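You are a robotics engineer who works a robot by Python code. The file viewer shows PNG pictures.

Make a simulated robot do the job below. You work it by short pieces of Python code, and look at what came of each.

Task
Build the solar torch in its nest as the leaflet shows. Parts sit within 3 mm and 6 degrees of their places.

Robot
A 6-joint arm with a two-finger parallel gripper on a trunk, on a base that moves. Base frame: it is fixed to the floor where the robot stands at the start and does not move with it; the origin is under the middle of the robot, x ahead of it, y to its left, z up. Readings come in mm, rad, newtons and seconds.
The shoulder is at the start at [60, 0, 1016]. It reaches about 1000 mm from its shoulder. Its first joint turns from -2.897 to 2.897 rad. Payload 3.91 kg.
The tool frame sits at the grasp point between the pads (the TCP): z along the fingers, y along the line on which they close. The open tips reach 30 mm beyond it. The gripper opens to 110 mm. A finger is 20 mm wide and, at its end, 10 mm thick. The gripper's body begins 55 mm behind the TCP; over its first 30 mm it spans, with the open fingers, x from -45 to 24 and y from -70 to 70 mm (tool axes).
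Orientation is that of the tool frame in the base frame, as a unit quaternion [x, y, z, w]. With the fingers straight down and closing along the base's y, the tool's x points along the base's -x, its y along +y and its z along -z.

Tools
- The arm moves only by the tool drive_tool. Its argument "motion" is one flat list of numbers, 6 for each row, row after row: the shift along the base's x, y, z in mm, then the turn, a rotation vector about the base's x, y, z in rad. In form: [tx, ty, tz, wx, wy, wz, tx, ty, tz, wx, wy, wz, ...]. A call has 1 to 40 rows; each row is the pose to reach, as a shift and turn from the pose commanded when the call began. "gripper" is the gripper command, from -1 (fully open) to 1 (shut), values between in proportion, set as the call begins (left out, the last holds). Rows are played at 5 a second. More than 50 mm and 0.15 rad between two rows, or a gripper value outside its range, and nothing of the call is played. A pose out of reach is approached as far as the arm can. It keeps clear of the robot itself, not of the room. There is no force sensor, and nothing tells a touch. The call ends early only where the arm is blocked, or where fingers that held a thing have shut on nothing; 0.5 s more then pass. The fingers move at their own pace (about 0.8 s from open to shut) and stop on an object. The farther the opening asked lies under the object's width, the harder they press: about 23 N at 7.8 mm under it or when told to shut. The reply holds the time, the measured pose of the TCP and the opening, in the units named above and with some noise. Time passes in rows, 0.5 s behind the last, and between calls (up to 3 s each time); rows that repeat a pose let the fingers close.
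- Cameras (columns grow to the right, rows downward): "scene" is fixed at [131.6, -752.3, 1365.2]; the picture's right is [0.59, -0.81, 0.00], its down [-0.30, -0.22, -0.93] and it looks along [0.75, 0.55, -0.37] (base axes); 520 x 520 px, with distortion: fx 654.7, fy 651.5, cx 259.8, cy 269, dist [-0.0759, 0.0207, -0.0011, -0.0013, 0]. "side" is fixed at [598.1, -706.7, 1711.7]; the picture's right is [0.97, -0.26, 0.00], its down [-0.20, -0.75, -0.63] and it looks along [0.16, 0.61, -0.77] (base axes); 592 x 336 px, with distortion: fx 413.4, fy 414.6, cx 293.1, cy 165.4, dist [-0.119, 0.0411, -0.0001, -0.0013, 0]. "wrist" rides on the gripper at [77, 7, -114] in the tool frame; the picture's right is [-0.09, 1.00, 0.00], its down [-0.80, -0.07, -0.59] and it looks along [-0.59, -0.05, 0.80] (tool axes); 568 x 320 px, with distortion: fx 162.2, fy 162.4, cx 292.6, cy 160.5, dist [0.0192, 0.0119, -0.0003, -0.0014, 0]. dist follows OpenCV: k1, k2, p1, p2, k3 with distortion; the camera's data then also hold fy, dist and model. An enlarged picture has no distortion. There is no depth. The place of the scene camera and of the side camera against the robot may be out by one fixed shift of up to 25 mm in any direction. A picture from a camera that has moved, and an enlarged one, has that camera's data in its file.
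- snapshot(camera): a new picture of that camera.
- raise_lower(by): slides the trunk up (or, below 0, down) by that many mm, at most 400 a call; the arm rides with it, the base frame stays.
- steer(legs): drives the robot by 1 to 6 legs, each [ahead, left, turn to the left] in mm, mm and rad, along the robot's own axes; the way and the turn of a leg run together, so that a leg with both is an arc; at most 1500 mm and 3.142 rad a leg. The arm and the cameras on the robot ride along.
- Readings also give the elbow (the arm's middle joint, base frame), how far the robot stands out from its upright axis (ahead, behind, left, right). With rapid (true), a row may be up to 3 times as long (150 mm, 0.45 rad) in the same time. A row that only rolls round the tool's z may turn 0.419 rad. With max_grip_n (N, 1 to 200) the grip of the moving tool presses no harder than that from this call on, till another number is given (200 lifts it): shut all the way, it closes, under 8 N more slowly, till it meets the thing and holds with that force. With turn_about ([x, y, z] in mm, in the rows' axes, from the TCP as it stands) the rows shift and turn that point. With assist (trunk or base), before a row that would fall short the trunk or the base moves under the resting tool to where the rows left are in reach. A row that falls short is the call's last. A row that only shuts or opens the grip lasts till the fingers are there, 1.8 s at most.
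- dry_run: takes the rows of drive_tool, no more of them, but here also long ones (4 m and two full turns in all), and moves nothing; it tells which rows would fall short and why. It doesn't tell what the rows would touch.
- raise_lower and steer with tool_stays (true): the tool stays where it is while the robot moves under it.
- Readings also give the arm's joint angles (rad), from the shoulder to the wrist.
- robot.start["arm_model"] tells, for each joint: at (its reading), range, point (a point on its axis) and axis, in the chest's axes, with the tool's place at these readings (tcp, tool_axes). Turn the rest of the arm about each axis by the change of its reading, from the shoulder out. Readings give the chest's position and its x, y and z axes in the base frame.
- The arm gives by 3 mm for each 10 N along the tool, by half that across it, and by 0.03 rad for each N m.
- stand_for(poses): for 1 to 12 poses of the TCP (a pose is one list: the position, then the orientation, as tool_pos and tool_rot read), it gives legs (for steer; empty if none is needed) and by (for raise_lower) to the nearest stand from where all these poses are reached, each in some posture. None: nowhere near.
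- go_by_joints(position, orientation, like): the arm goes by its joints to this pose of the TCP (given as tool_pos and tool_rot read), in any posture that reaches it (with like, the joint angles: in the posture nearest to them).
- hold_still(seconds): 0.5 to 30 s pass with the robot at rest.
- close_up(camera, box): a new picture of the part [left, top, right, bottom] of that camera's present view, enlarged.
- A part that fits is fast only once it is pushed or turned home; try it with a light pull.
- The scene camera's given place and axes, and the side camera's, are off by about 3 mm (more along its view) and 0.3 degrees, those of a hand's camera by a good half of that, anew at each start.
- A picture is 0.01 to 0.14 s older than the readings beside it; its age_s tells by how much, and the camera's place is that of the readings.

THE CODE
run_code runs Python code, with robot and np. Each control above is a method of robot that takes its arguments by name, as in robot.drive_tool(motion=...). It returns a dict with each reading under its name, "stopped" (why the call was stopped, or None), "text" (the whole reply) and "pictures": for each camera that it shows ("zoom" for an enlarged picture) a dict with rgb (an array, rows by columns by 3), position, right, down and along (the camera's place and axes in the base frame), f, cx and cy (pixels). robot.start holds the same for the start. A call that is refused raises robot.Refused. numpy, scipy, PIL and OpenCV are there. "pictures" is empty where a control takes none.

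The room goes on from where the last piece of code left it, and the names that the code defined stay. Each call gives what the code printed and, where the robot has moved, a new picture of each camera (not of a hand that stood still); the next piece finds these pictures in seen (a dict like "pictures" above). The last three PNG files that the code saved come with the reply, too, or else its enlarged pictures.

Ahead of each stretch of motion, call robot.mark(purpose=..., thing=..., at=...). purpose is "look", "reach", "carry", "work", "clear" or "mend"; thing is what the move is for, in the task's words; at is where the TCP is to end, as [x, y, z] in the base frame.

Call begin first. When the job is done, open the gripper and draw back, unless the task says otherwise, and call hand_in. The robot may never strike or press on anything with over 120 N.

Request:
begin()

```text
The code runs in /workdir/runs/start0.
clock: 0.0
tool_pos: [300.6, 379.7, 1034.5]
tool_rot: [0.0, 1.0, -0.001, 0.0]
opening: 110.1
joint angles: [-1.15, 0.426, 0.0, 1.55, 0.0, 1.166, 1.15]
elbow: [113.8, 119.7, 1430.2]
trunk travel left (down, up): [-431.0, 109.0]
robot x, y, heading: [-0.7, -2.3, 0.0]
stands out: [348.0, 280.0, 458.0, 280.0]
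chest position: [-0.0, 1.5, 1016.6]
chest axes: [[1.0, 0.0, -0.0001], [0.0, 1.0, -0.0012], [0.0001, 0.0012, 1.0]]
at 0 s; pictures: scene, wrist, side
```

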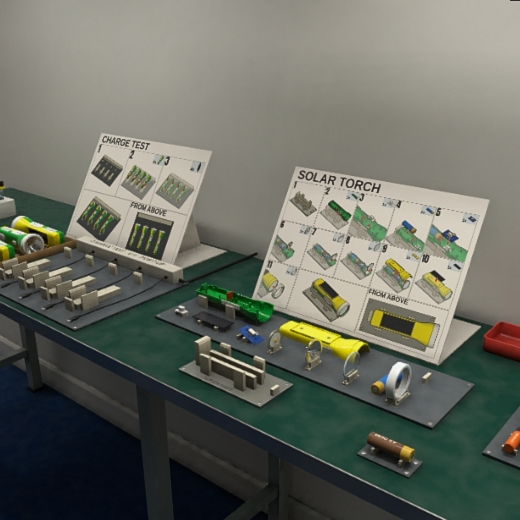

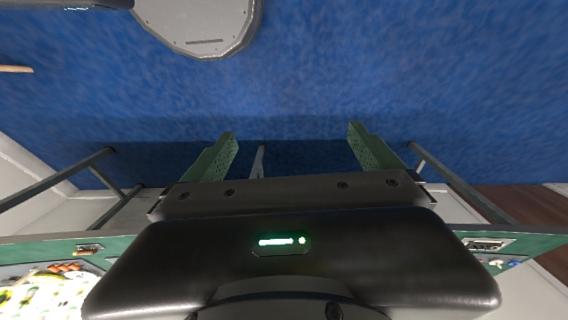

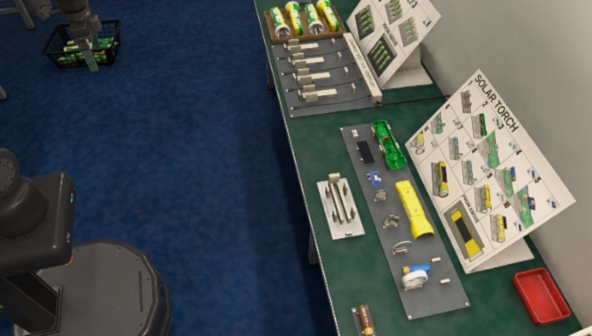

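```python
from PIL import Image
import cv2
print(robot.start.keys())
print(robot.start['arm_model'])
def cu(cam, box, name=None, scale=None):
    r = robot.close_up(camera=cam, box=box)
    p = r['pictures']['zoom']
    print(p['rgb'].shape, {k:v for k,v in p.items() if k!='rgb'})
    if name:
        im = Image.fromarray(p['rgb'])
        if scale: im = im.resize((int(im.width*scale), int(im.height*scale)), Image.LANCZOS)
        im.save(name)
    return p
p=cu('scene',[250,150,500,400],'a.png',2)
```

```text
dict_keys(['stopped', 'text', 'clock', 'tool_pos', 'tool_rot', 'opening', 'joint angles', 'elbow', 'trunk travel left (down, up)', 'robot x, y, heading', 'stands out', 'chest position', 'chest axes', 'pictures', 'arm_model'])
{'at': [-1.15052, 0.42516, 0.0, 1.55038, 0.0, 1.16605, 1.15035], 'range': [[-2.86234, 2.86234], [-1.46608, 2.05949], [0.0, 0.0], [0.03491, 2.6529], [-2.86234, 2.86234], [-2.00713, 2.00713], [-3.00197, 3.00197]], 'point': [[59.9, -1.0, -179.9], [59.9, -1.2, 0.1], [81.6, 47.2, 117.7], [113.6, 118.6, 412.6], [148.8, 197.4, 321.4], [300.0, 376.4, 225.3], [300.0, 376.5, 155.3]], 'axis': [[0.0001, 0.0012, -1.0], [-0.913, 0.408, 0.0004], [0.0, 0.0, 0.0], [-0.913, 0.408, 0.0004], [0.3751, 0.8397, -0.3926], [-0.913, 0.408, 0.0005], [0.0001, 0.0014, -1.0]], 'slides': [False, False, False, False, False, False, False], 'tcp': [300.1, 376.7, 20.3], 'tool_axes': [[-1.0, -0.0001, -0.0001], [-0.0001, 1.0, 0.0014], [0.0001, 0.0014, -1.0]]}
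(520, 520, 3) {'position': array([ 131.6, -752.3, 1365.2]), 'right': array([ 0.5914, -0.8064,  0.    ]), 'down': array([-0.2974, -0.2181, -0.9295]), 'along': array([ 0.7495,  0.5497, -0.3688]), 'f': 1336.4, 'cx': 21.0, 'cy': 247.0, 'age_s': 0.039}
at 0 s; pictures: a.png
```

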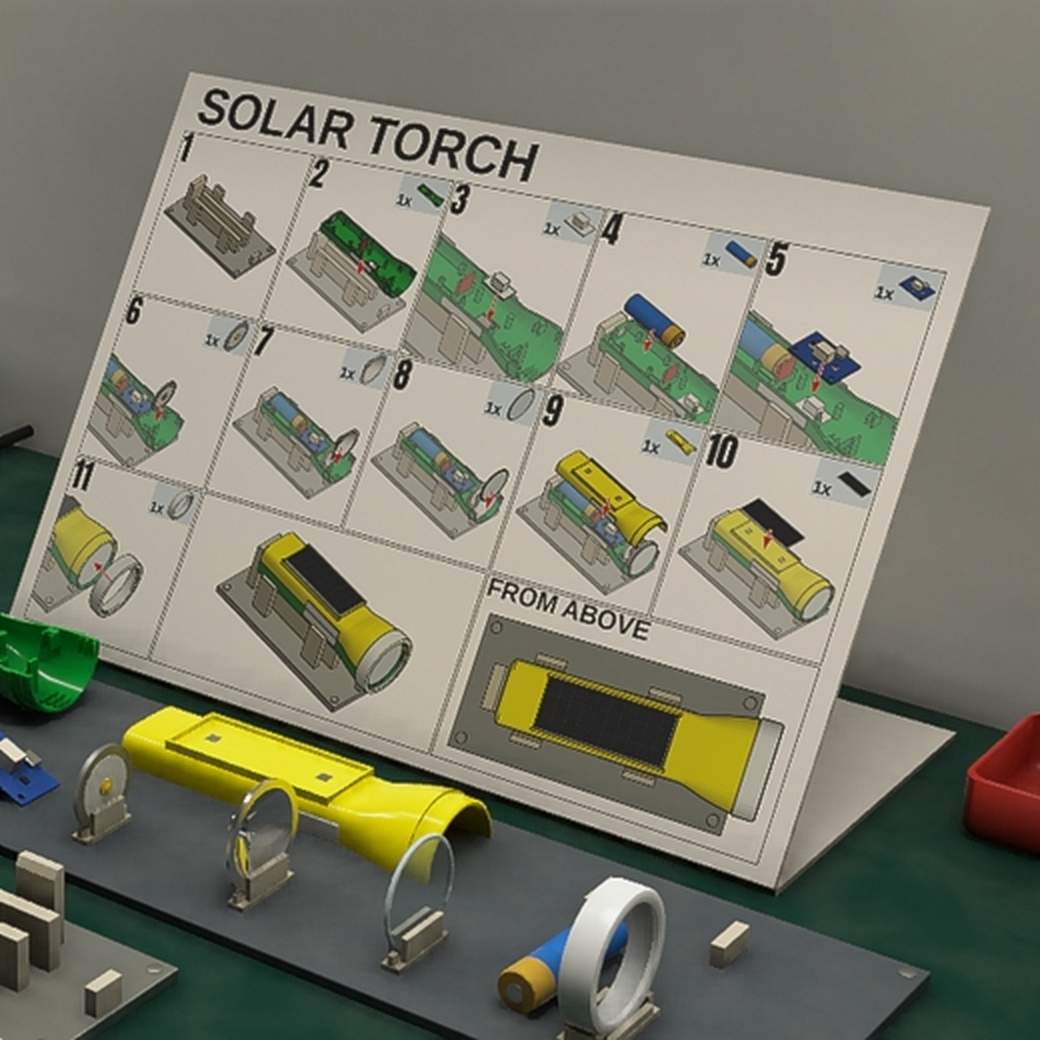

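```python
p=cu('scene',[280,175,367,262],'a.png',2)
p=cu('scene',[345,185,432,272],'b.png',2)
p=cu('scene',[400,192,487,279],'c.png',2)
```

```text
(520, 520, 3) {'position': array([ 131.6, -752.3, 1365.2]), 'right': array([ 0.5914, -0.8064,  0.    ]), 'down': array([-0.2974, -0.2181, -0.9295]), 'along': array([ 0.7495,  0.5497, -0.3688]), 'f': 3878.0, 'cx': -118.9, 'cy': 561.3, 'age_s': 0.039}
(520, 520, 3) {'position': array([ 131.6, -752.3, 1365.2]), 'right': array([ 0.5914, -0.8064,  0.    ]), 'down': array([-0.2974, -0.2181, -0.9295]), 'along': array([ 0.7495,  0.5497, -0.3688]), 'f': 3863.0, 'cx': -503.5, 'cy': 501.5, 'age_s': 0.039}
(520, 520, 3) {'position': array([ 131.6, -752.3, 1365.2]), 'right': array([ 0.5914, -0.8064,  0.    ]), 'down': array([-0.2974, -0.2181, -0.9295]), 'along': array([ 0.7495,  0.5497, -0.3688]), 'f': 3829.6, 'cx': -824.0, 'cy': 458.5, 'age_s': 0.039}
at 0 s; pictures: a.png, b.png, c.png
```

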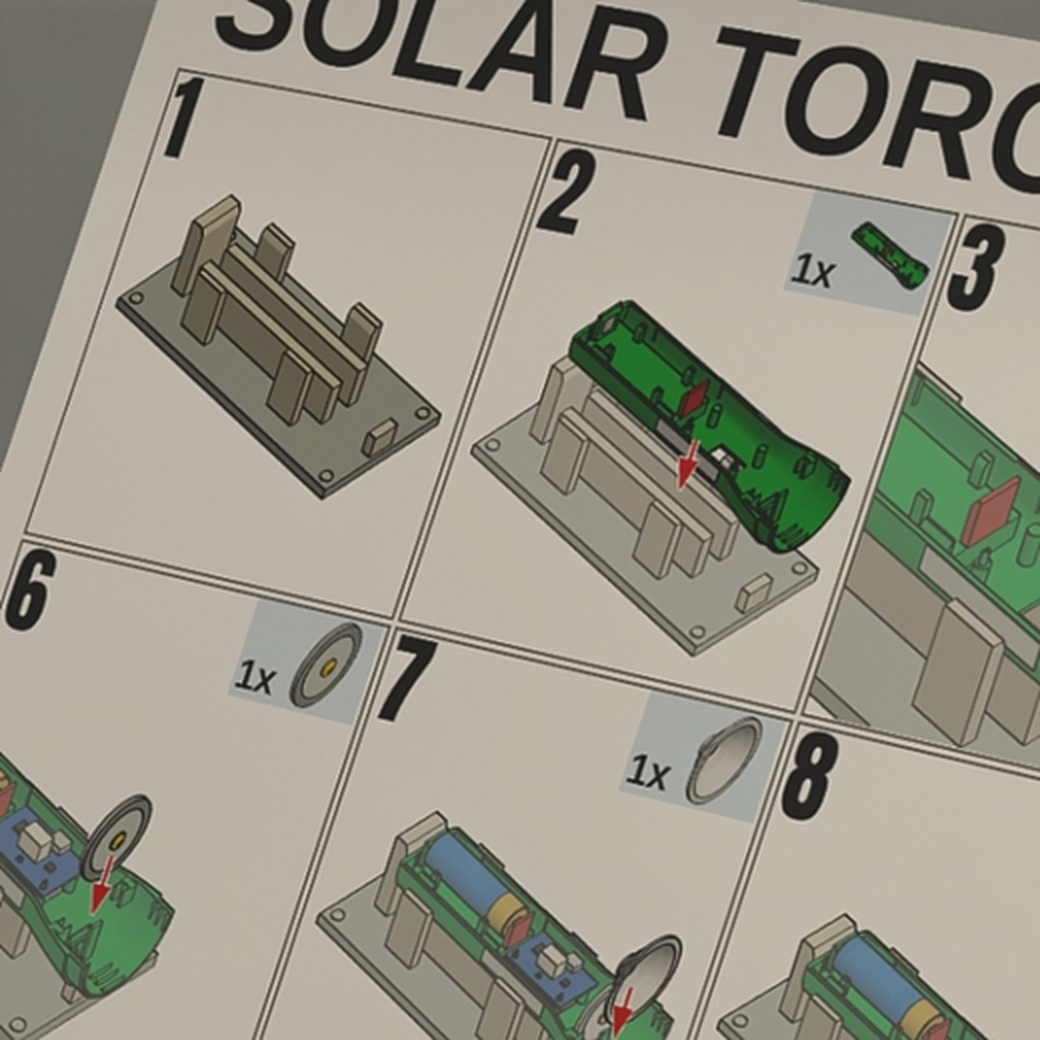

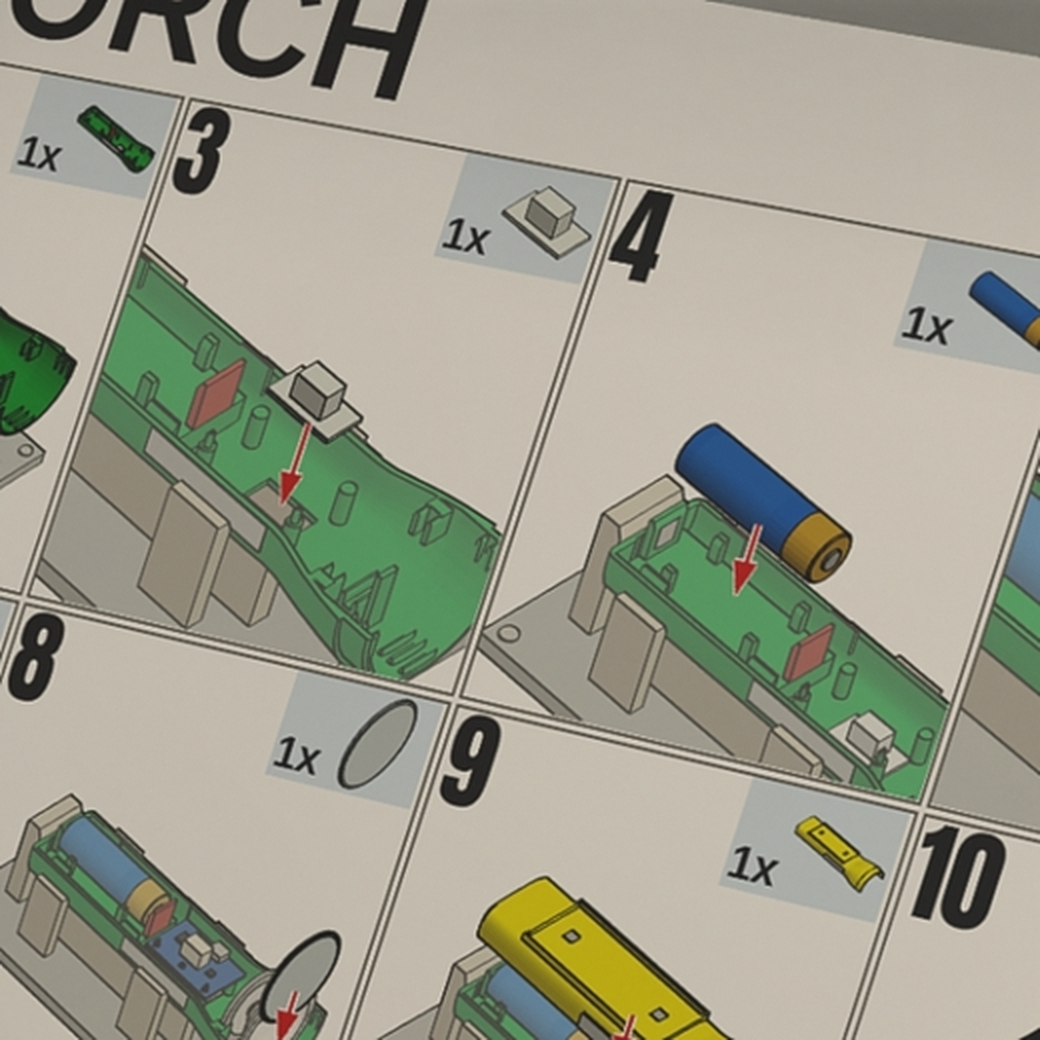

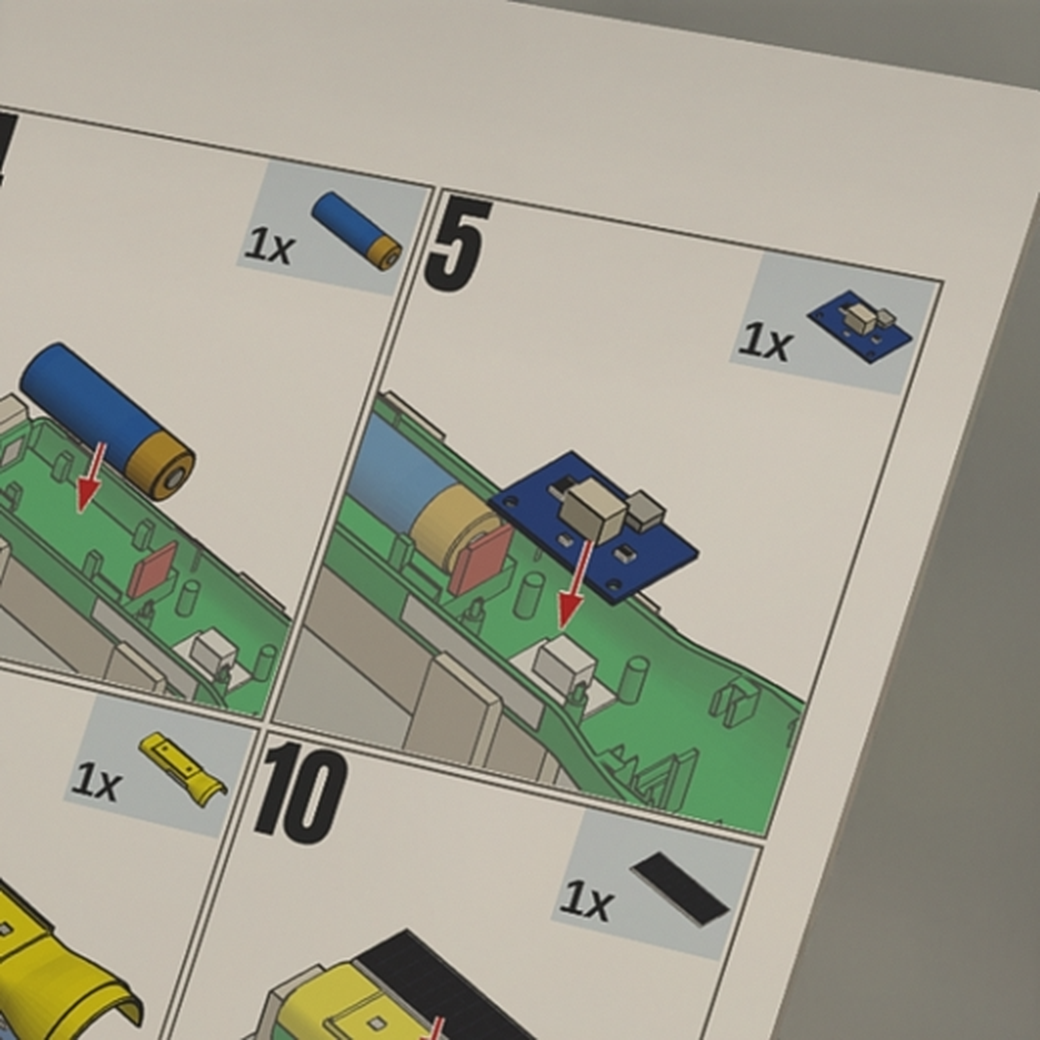

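```python
p=cu('scene',[255,220,342,307],'a.png',2)
p=cu('scene',[325,230,412,317],'b.png',2)
p=cu('scene',[375,240,462,327],'c.png',2)
```

```text
(520, 520, 3) {'position': array([ 131.6, -752.3, 1365.2]), 'right': array([ 0.5914, -0.8064,  0.    ]), 'down': array([-0.2974, -0.2181, -0.9295]), 'along': array([ 0.7495,  0.5497, -0.3688]), 'f': 3885.6, 'cx': 29.5, 'cy': 292.6, 'age_s': 0.039}
(520, 520, 3) {'position': array([ 131.6, -752.3, 1365.2]), 'right': array([ 0.5914, -0.8064,  0.    ]), 'down': array([-0.2974, -0.2181, -0.9295]), 'along': array([ 0.7495,  0.5497, -0.3688]), 'f': 3874.2, 'cx': -386.1, 'cy': 232.6, 'age_s': 0.039}
(520, 520, 3) {'position': array([ 131.6, -752.3, 1365.2]), 'right': array([ 0.5914, -0.8064,  0.    ]), 'down': array([-0.2974, -0.2181, -0.9295]), 'along': array([ 0.7495,  0.5497, -0.3688]), 'f': 3848.1, 'cx': -679.5, 'cy': 173.2, 'age_s': 0.039}
at 0 s; pictures: a.png, b.png, c.png
```

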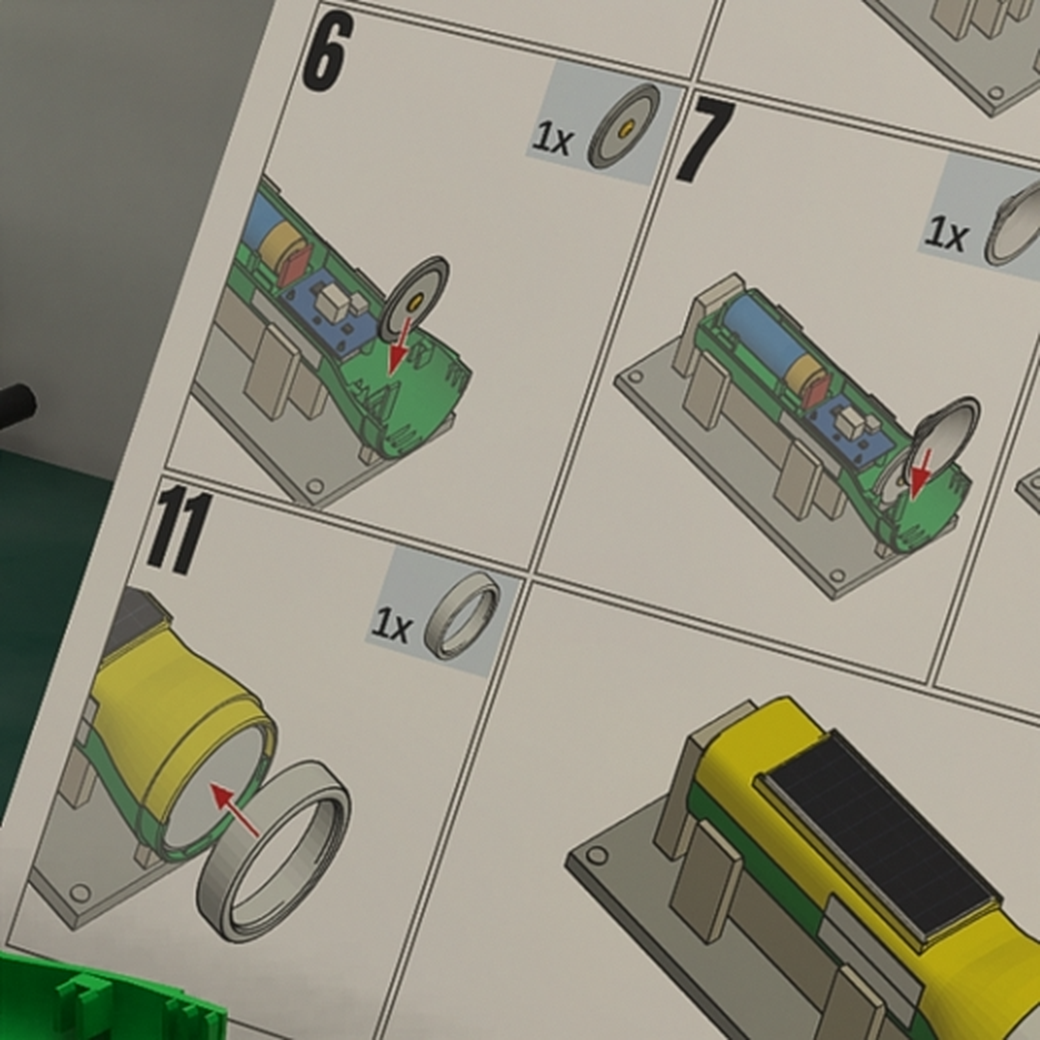

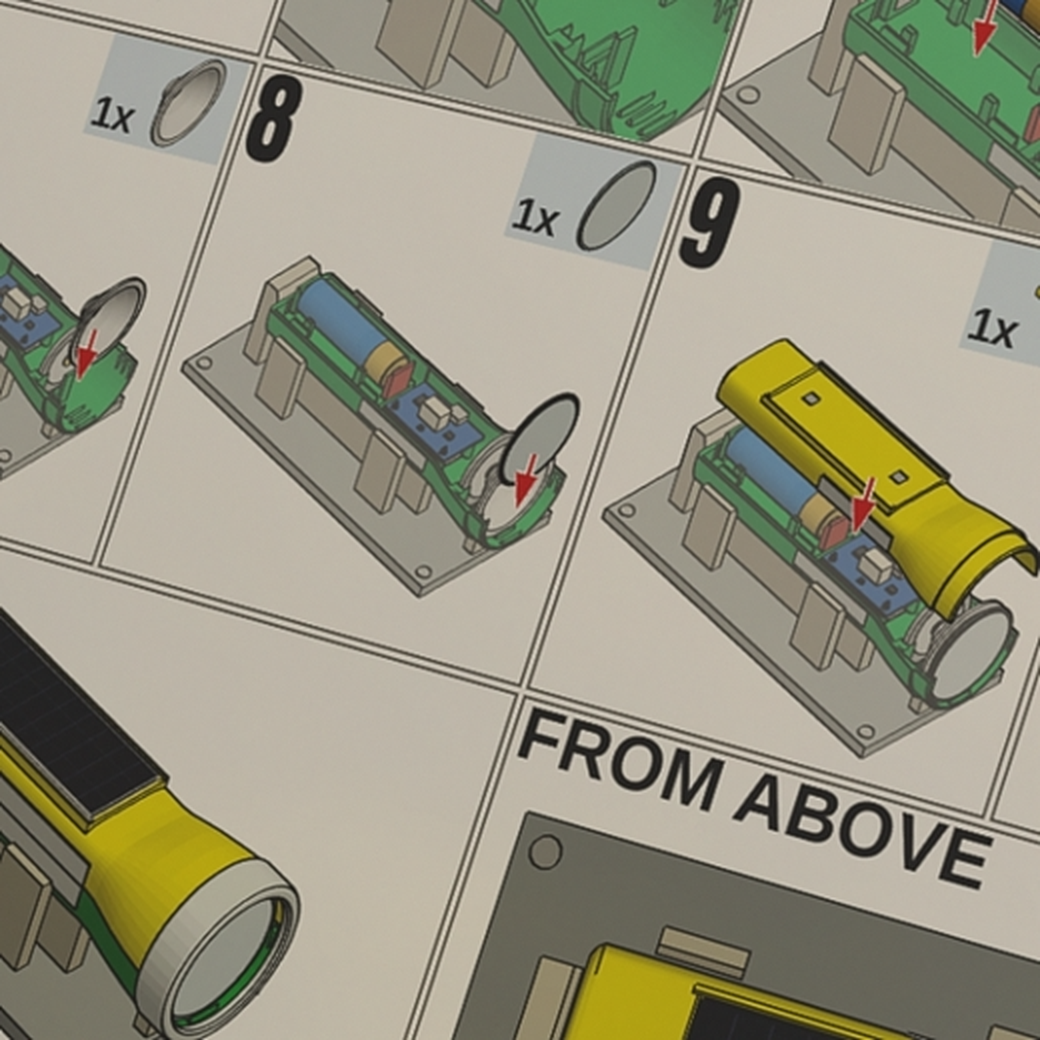

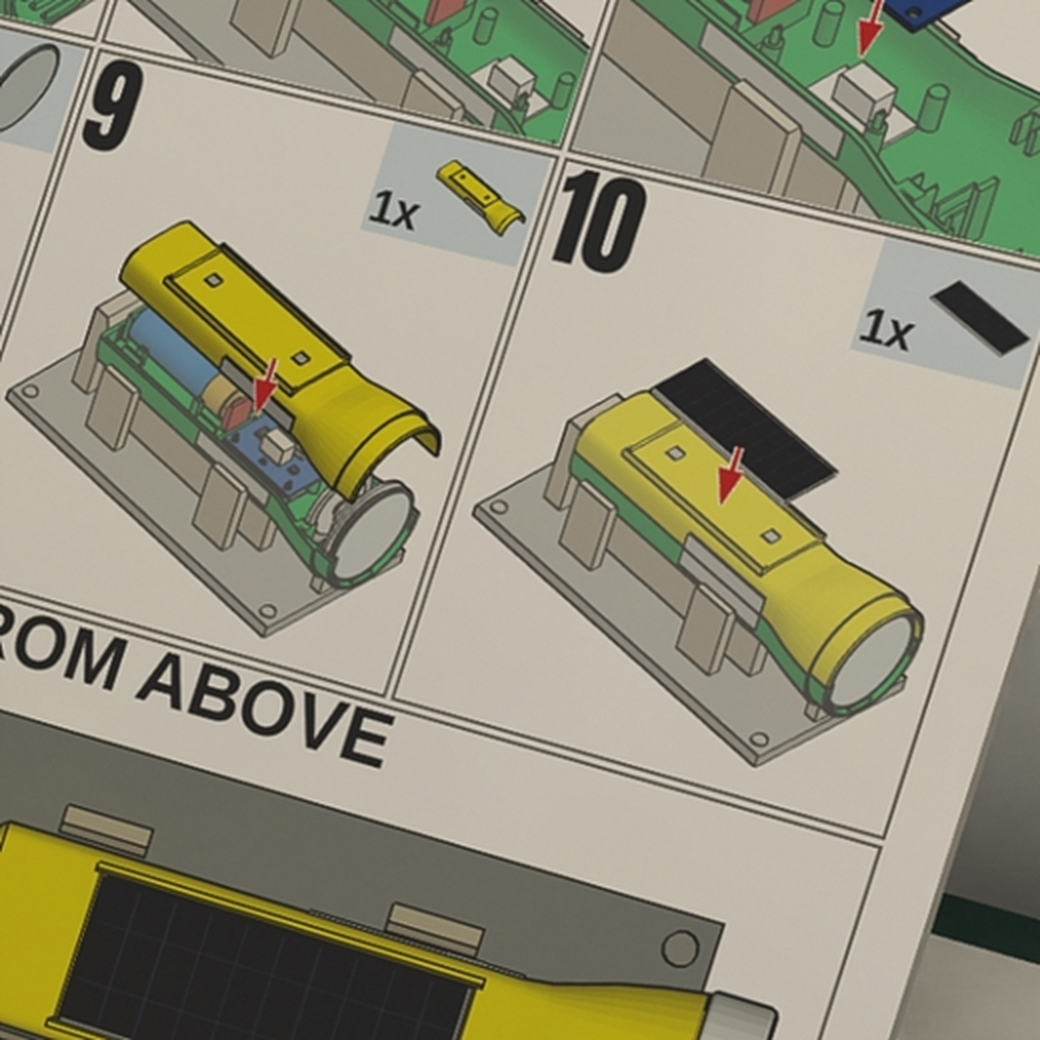

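```python
p=cu('scene',[355,280,450,375],'a.png',2)
p=cu('scene',[165,270,255,360],'b.png',2)
p=cu('scene',[190,265,280,355],'c.png',2)
```

```text
(520, 520, 3) {'position': array([ 131.6, -752.3, 1365.2]), 'right': array([ 0.5914, -0.8064,  0.    ]), 'down': array([-0.2974, -0.2181, -0.9295]), 'along': array([ 0.7495,  0.5497, -0.3688]), 'f': 3518.9, 'cx': -512.8, 'cy': -59.0, 'age_s': 0.039}
(520, 520, 3) {'position': array([ 131.6, -752.3, 1365.2]), 'right': array([ 0.5914, -0.8064,  0.    ]), 'down': array([-0.2974, -0.2181, -0.9295]), 'along': array([ 0.7495,  0.5497, -0.3688]), 'f': 3754.0, 'cx': 546.1, 'cy': -6.0, 'age_s': 0.039}
(520, 520, 3) {'position': array([ 131.6, -752.3, 1365.2]), 'right': array([ 0.5914, -0.8064,  0.    ]), 'down': array([-0.2974, -0.2181, -0.9295]), 'along': array([ 0.7495,  0.5497, -0.3688]), 'f': 3757.5, 'cx': 402.7, 'cy': 22.9, 'age_s': 0.039}
at 0 s; pictures: a.png, b.png, c.png
```

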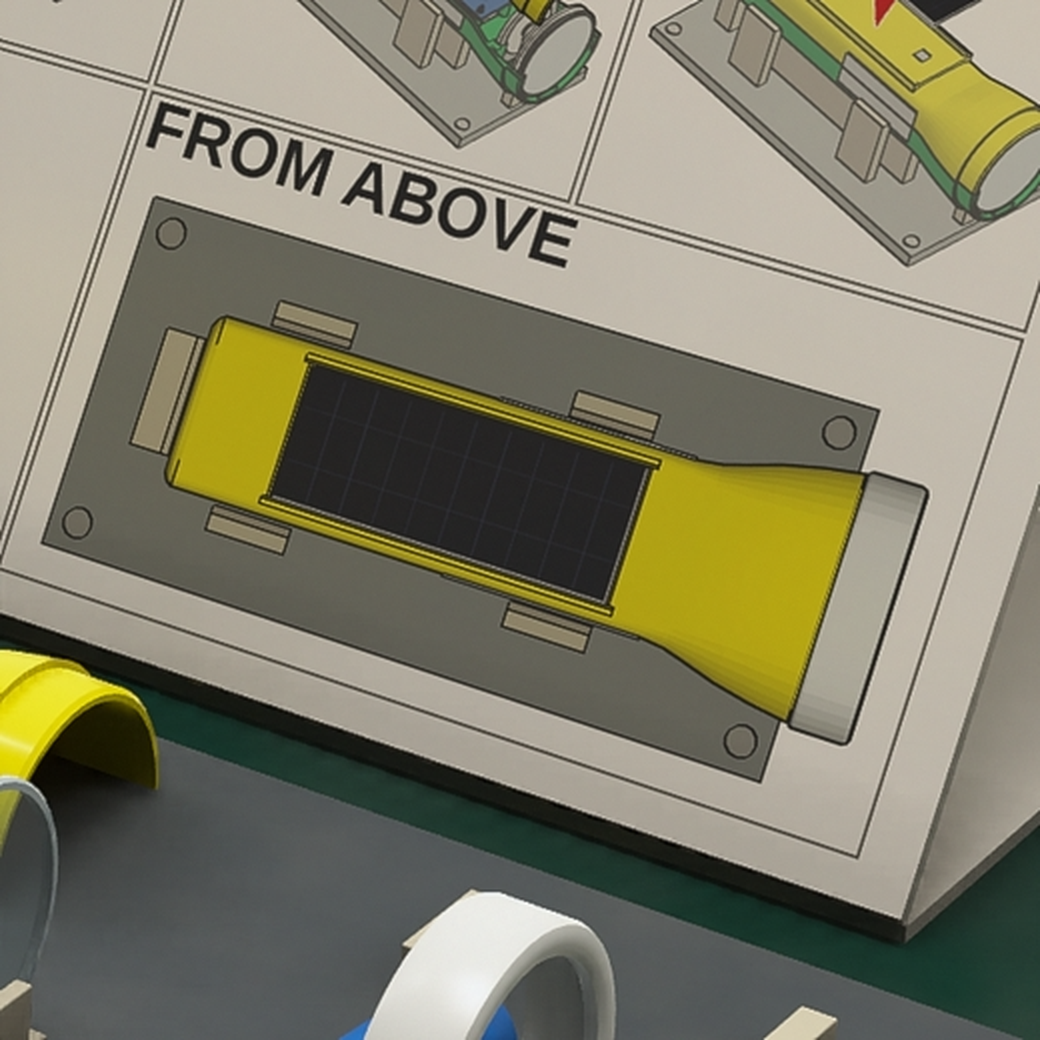

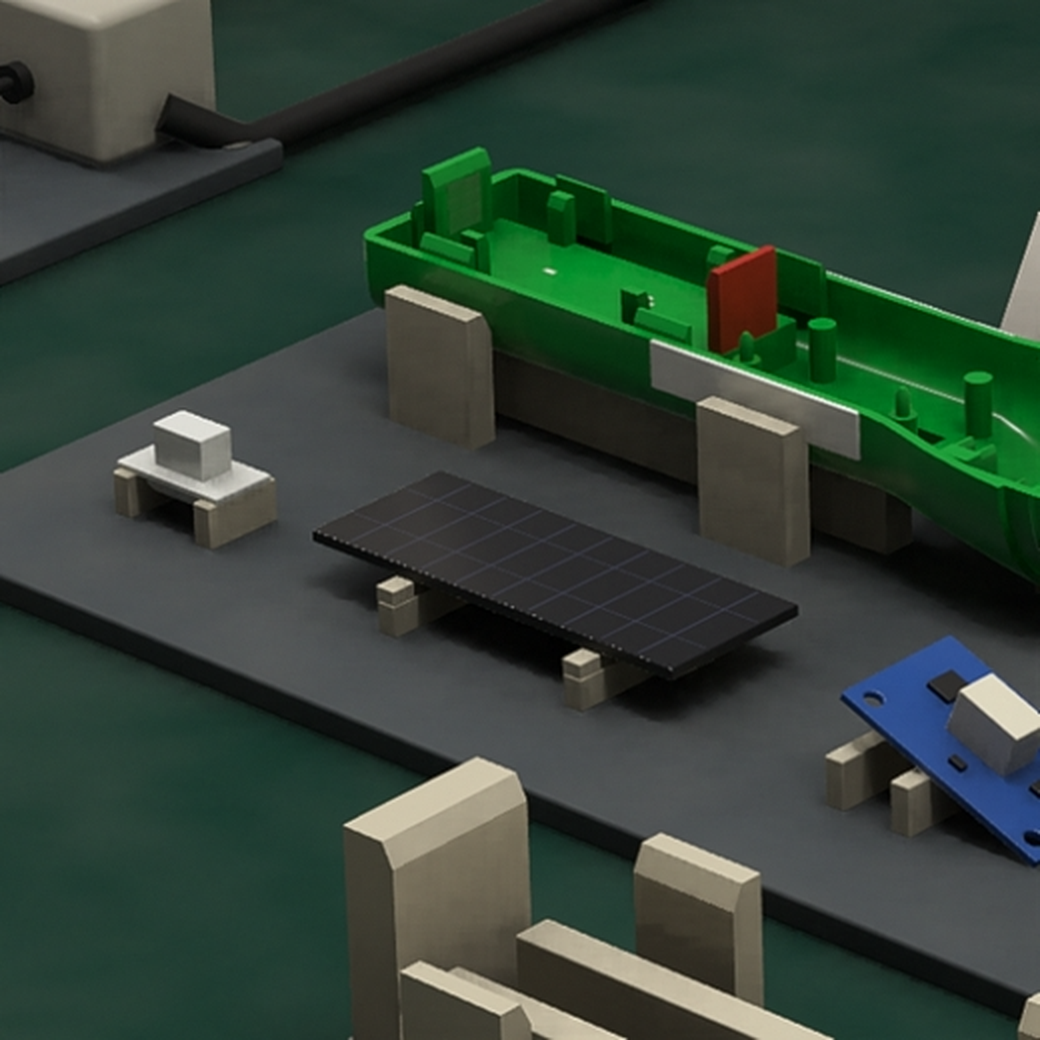

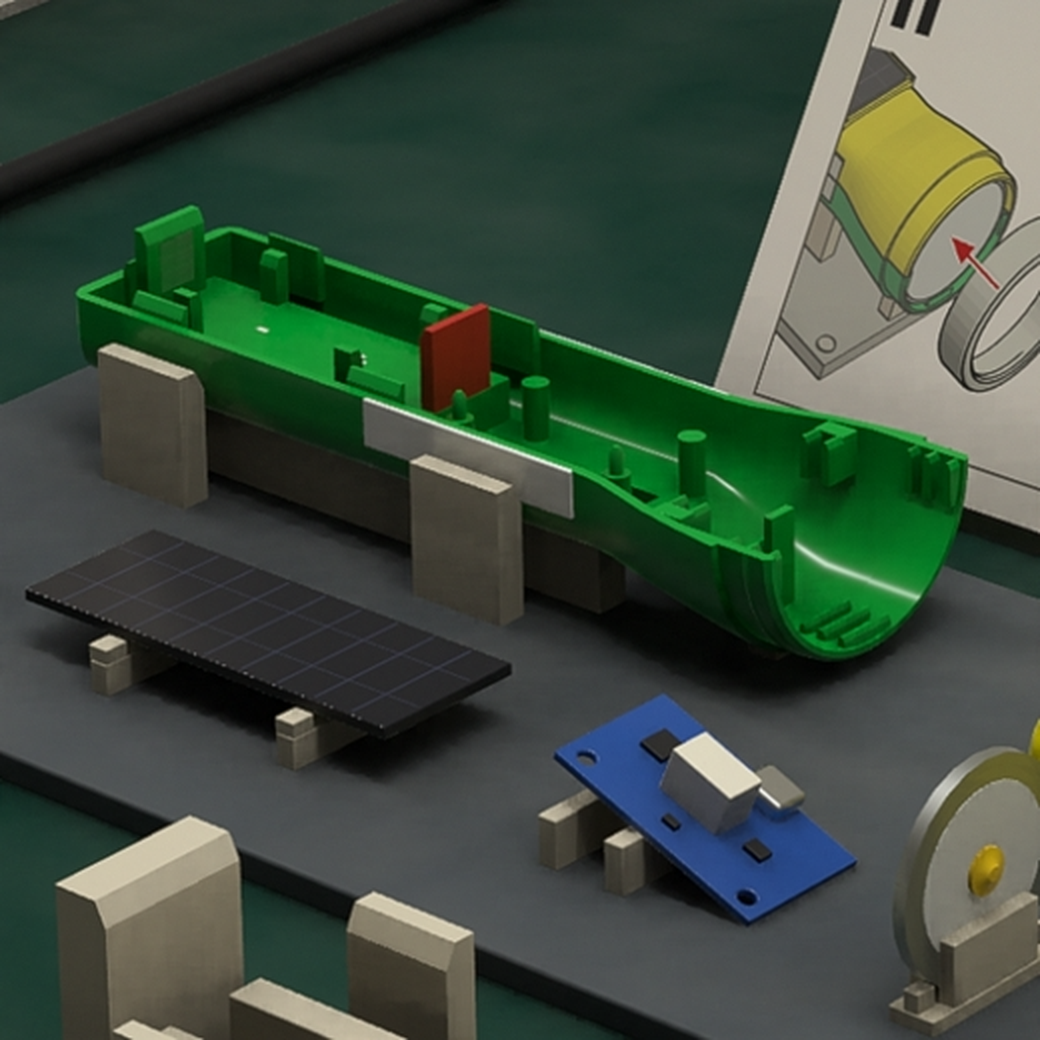

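```python
p=cu('scene',[175,305,300,430],'a.png',2)
p=cu('scene',[260,300,375,415],'b.png',2)
p=cu('scene',[345,350,480,485],'c.png',2)
```

```text
(520, 520, 3) {'position': array([ 131.6, -752.3, 1365.2]), 'right': array([ 0.5914, -0.8064,  0.    ]), 'down': array([-0.2974, -0.2181, -0.9295]), 'along': array([ 0.7495,  0.5497, -0.3688]), 'f': 2687.1, 'cx': 351.6, 'cy': -148.6, 'age_s': 0.039}
(520, 520, 3) {'position': array([ 131.6, -752.3, 1365.2]), 'right': array([ 0.5914, -0.8064,  0.    ]), 'down': array([-0.2974, -0.2181, -0.9295]), 'along': array([ 0.7495,  0.5497, -0.3688]), 'f': 2917.0, 'cx': 0.9, 'cy': -138.8, 'age_s': 0.039}
(520, 520, 3) {'position': array([ 131.6, -752.3, 1365.2]), 'right': array([ 0.5914, -0.8064,  0.    ]), 'down': array([-0.2974, -0.2181, -0.9295]), 'along': array([ 0.7495,  0.5497, -0.3688]), 'f': 2439.2, 'cx': -317.5, 'cy': -304.3, 'age_s': 0.039}
at 0 s; pictures: a.png, b.png, c.png
```

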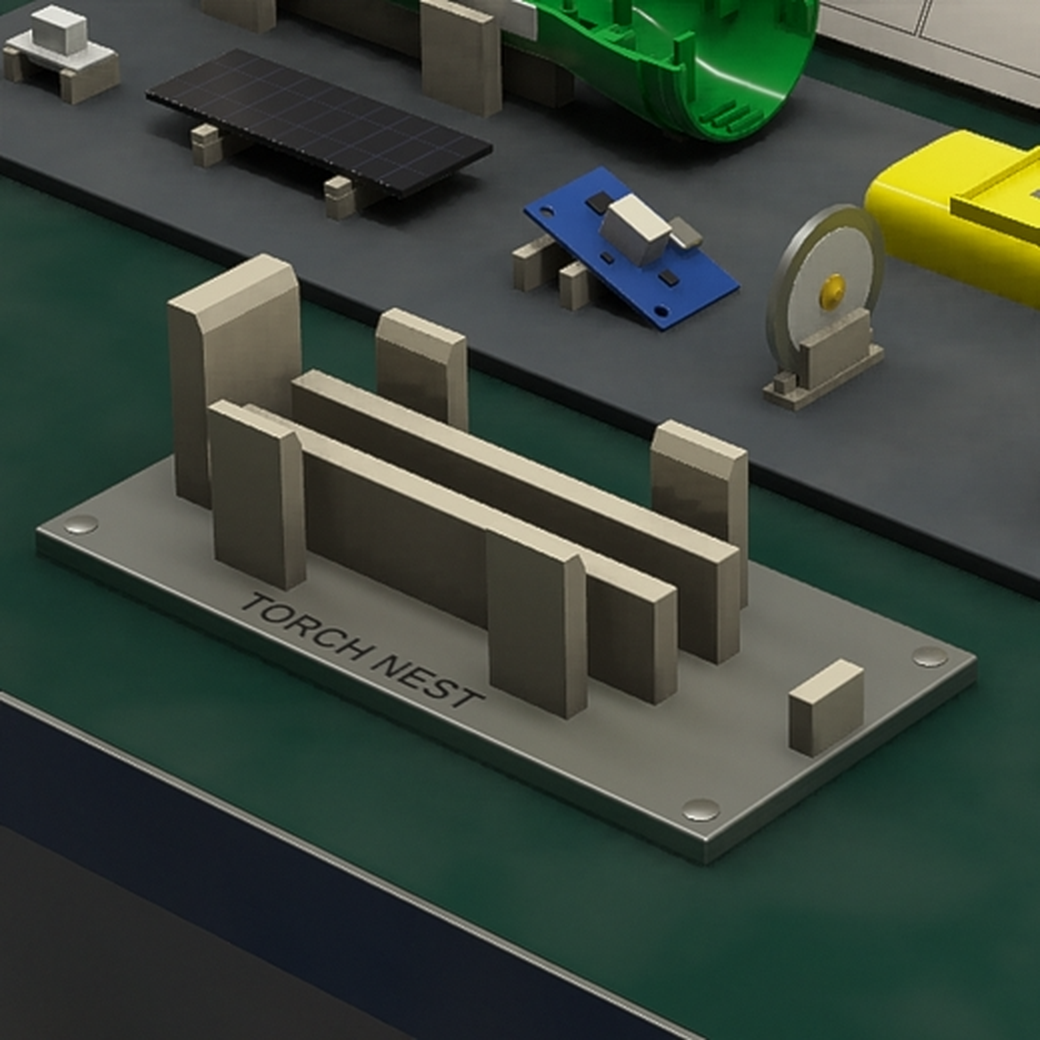

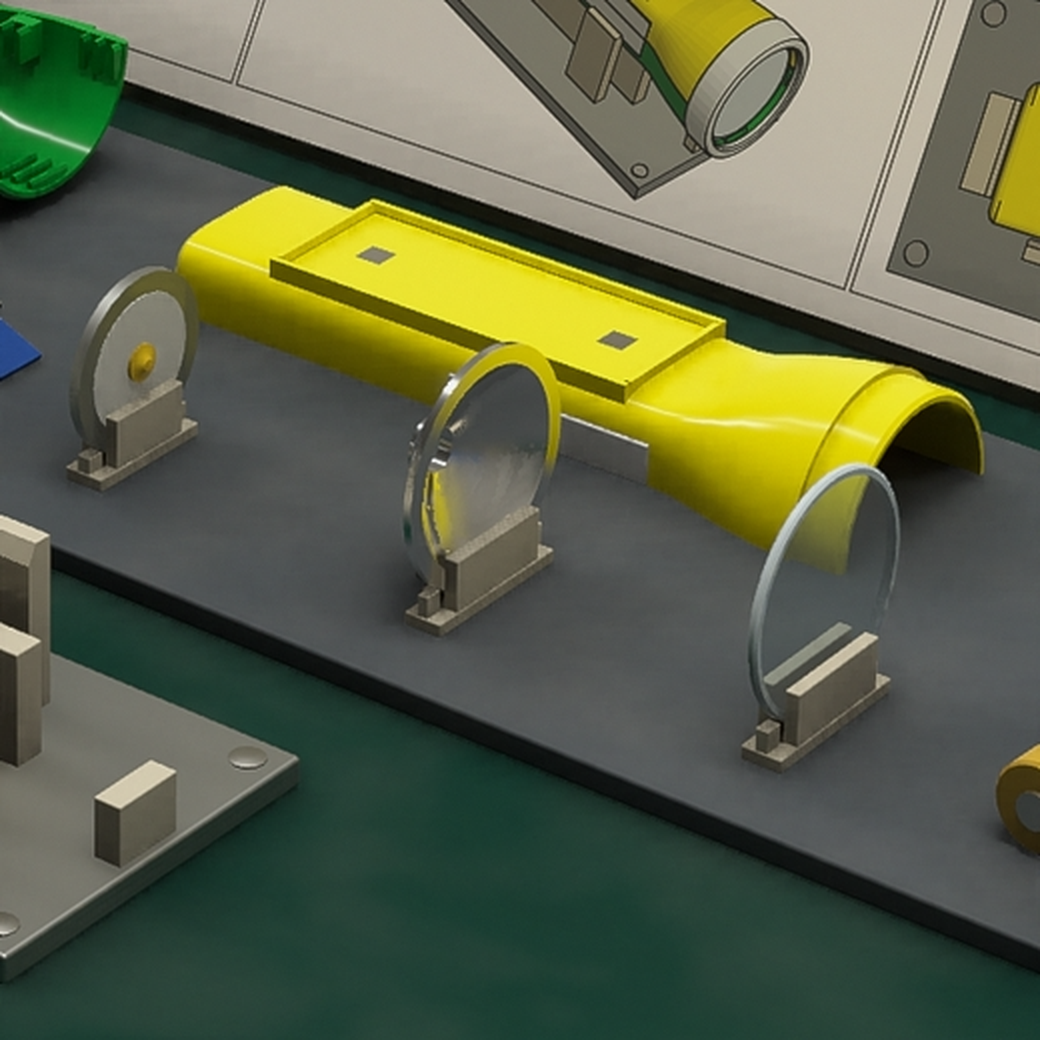

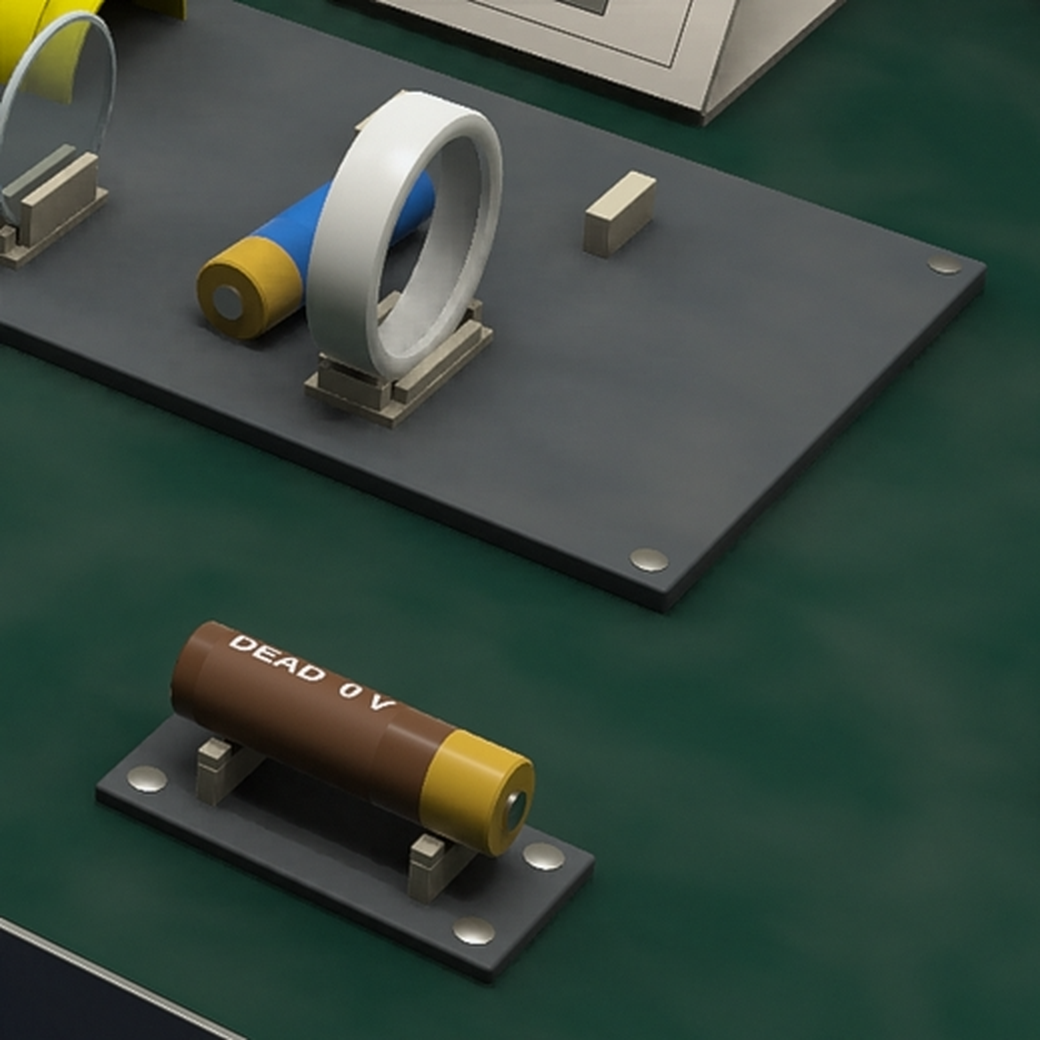

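```python
p=cu('side',[320,110,440,190],'a.png',2)
p=cu('side',[305,165,445,245],'b.png',2)
p=cu('side',[345,235,485,335],'c.png',2)
```

```text
(335, 592, 3) {'position': array([ 598.1, -706.7, 1711.7]), 'right': array([ 0.9667, -0.2559,  0.    ]), 'down': array([-0.1983, -0.7491, -0.6321]), 'along': array([ 0.1618,  0.6111, -0.7749]), 'f': 1704.7, 'cx': -68.2, 'cy': 231.8, 'age_s': 0.023}
(335, 592, 3) {'position': array([ 598.1, -706.7, 1711.7]), 'right': array([ 0.9667, -0.2559,  0.    ]), 'down': array([-0.1983, -0.7491, -0.6321]), 'along': array([ 0.1618,  0.6111, -0.7749]), 'f': 1699.0, 'cx': -47.6, 'cy': 1.3, 'age_s': 0.023}
(335, 592, 3) {'position': array([ 598.1, -706.7, 1711.7]), 'right': array([ 0.9667, -0.2559,  0.    ]), 'down': array([-0.1983, -0.7491, -0.6321]), 'along': array([ 0.1618,  0.6111, -0.7749]), 'f': 1291.2, 'cx': -99.6, 'cy': -218.0, 'age_s': 0.023}
at 0 s; pictures: a.png, b.png, c.png
```

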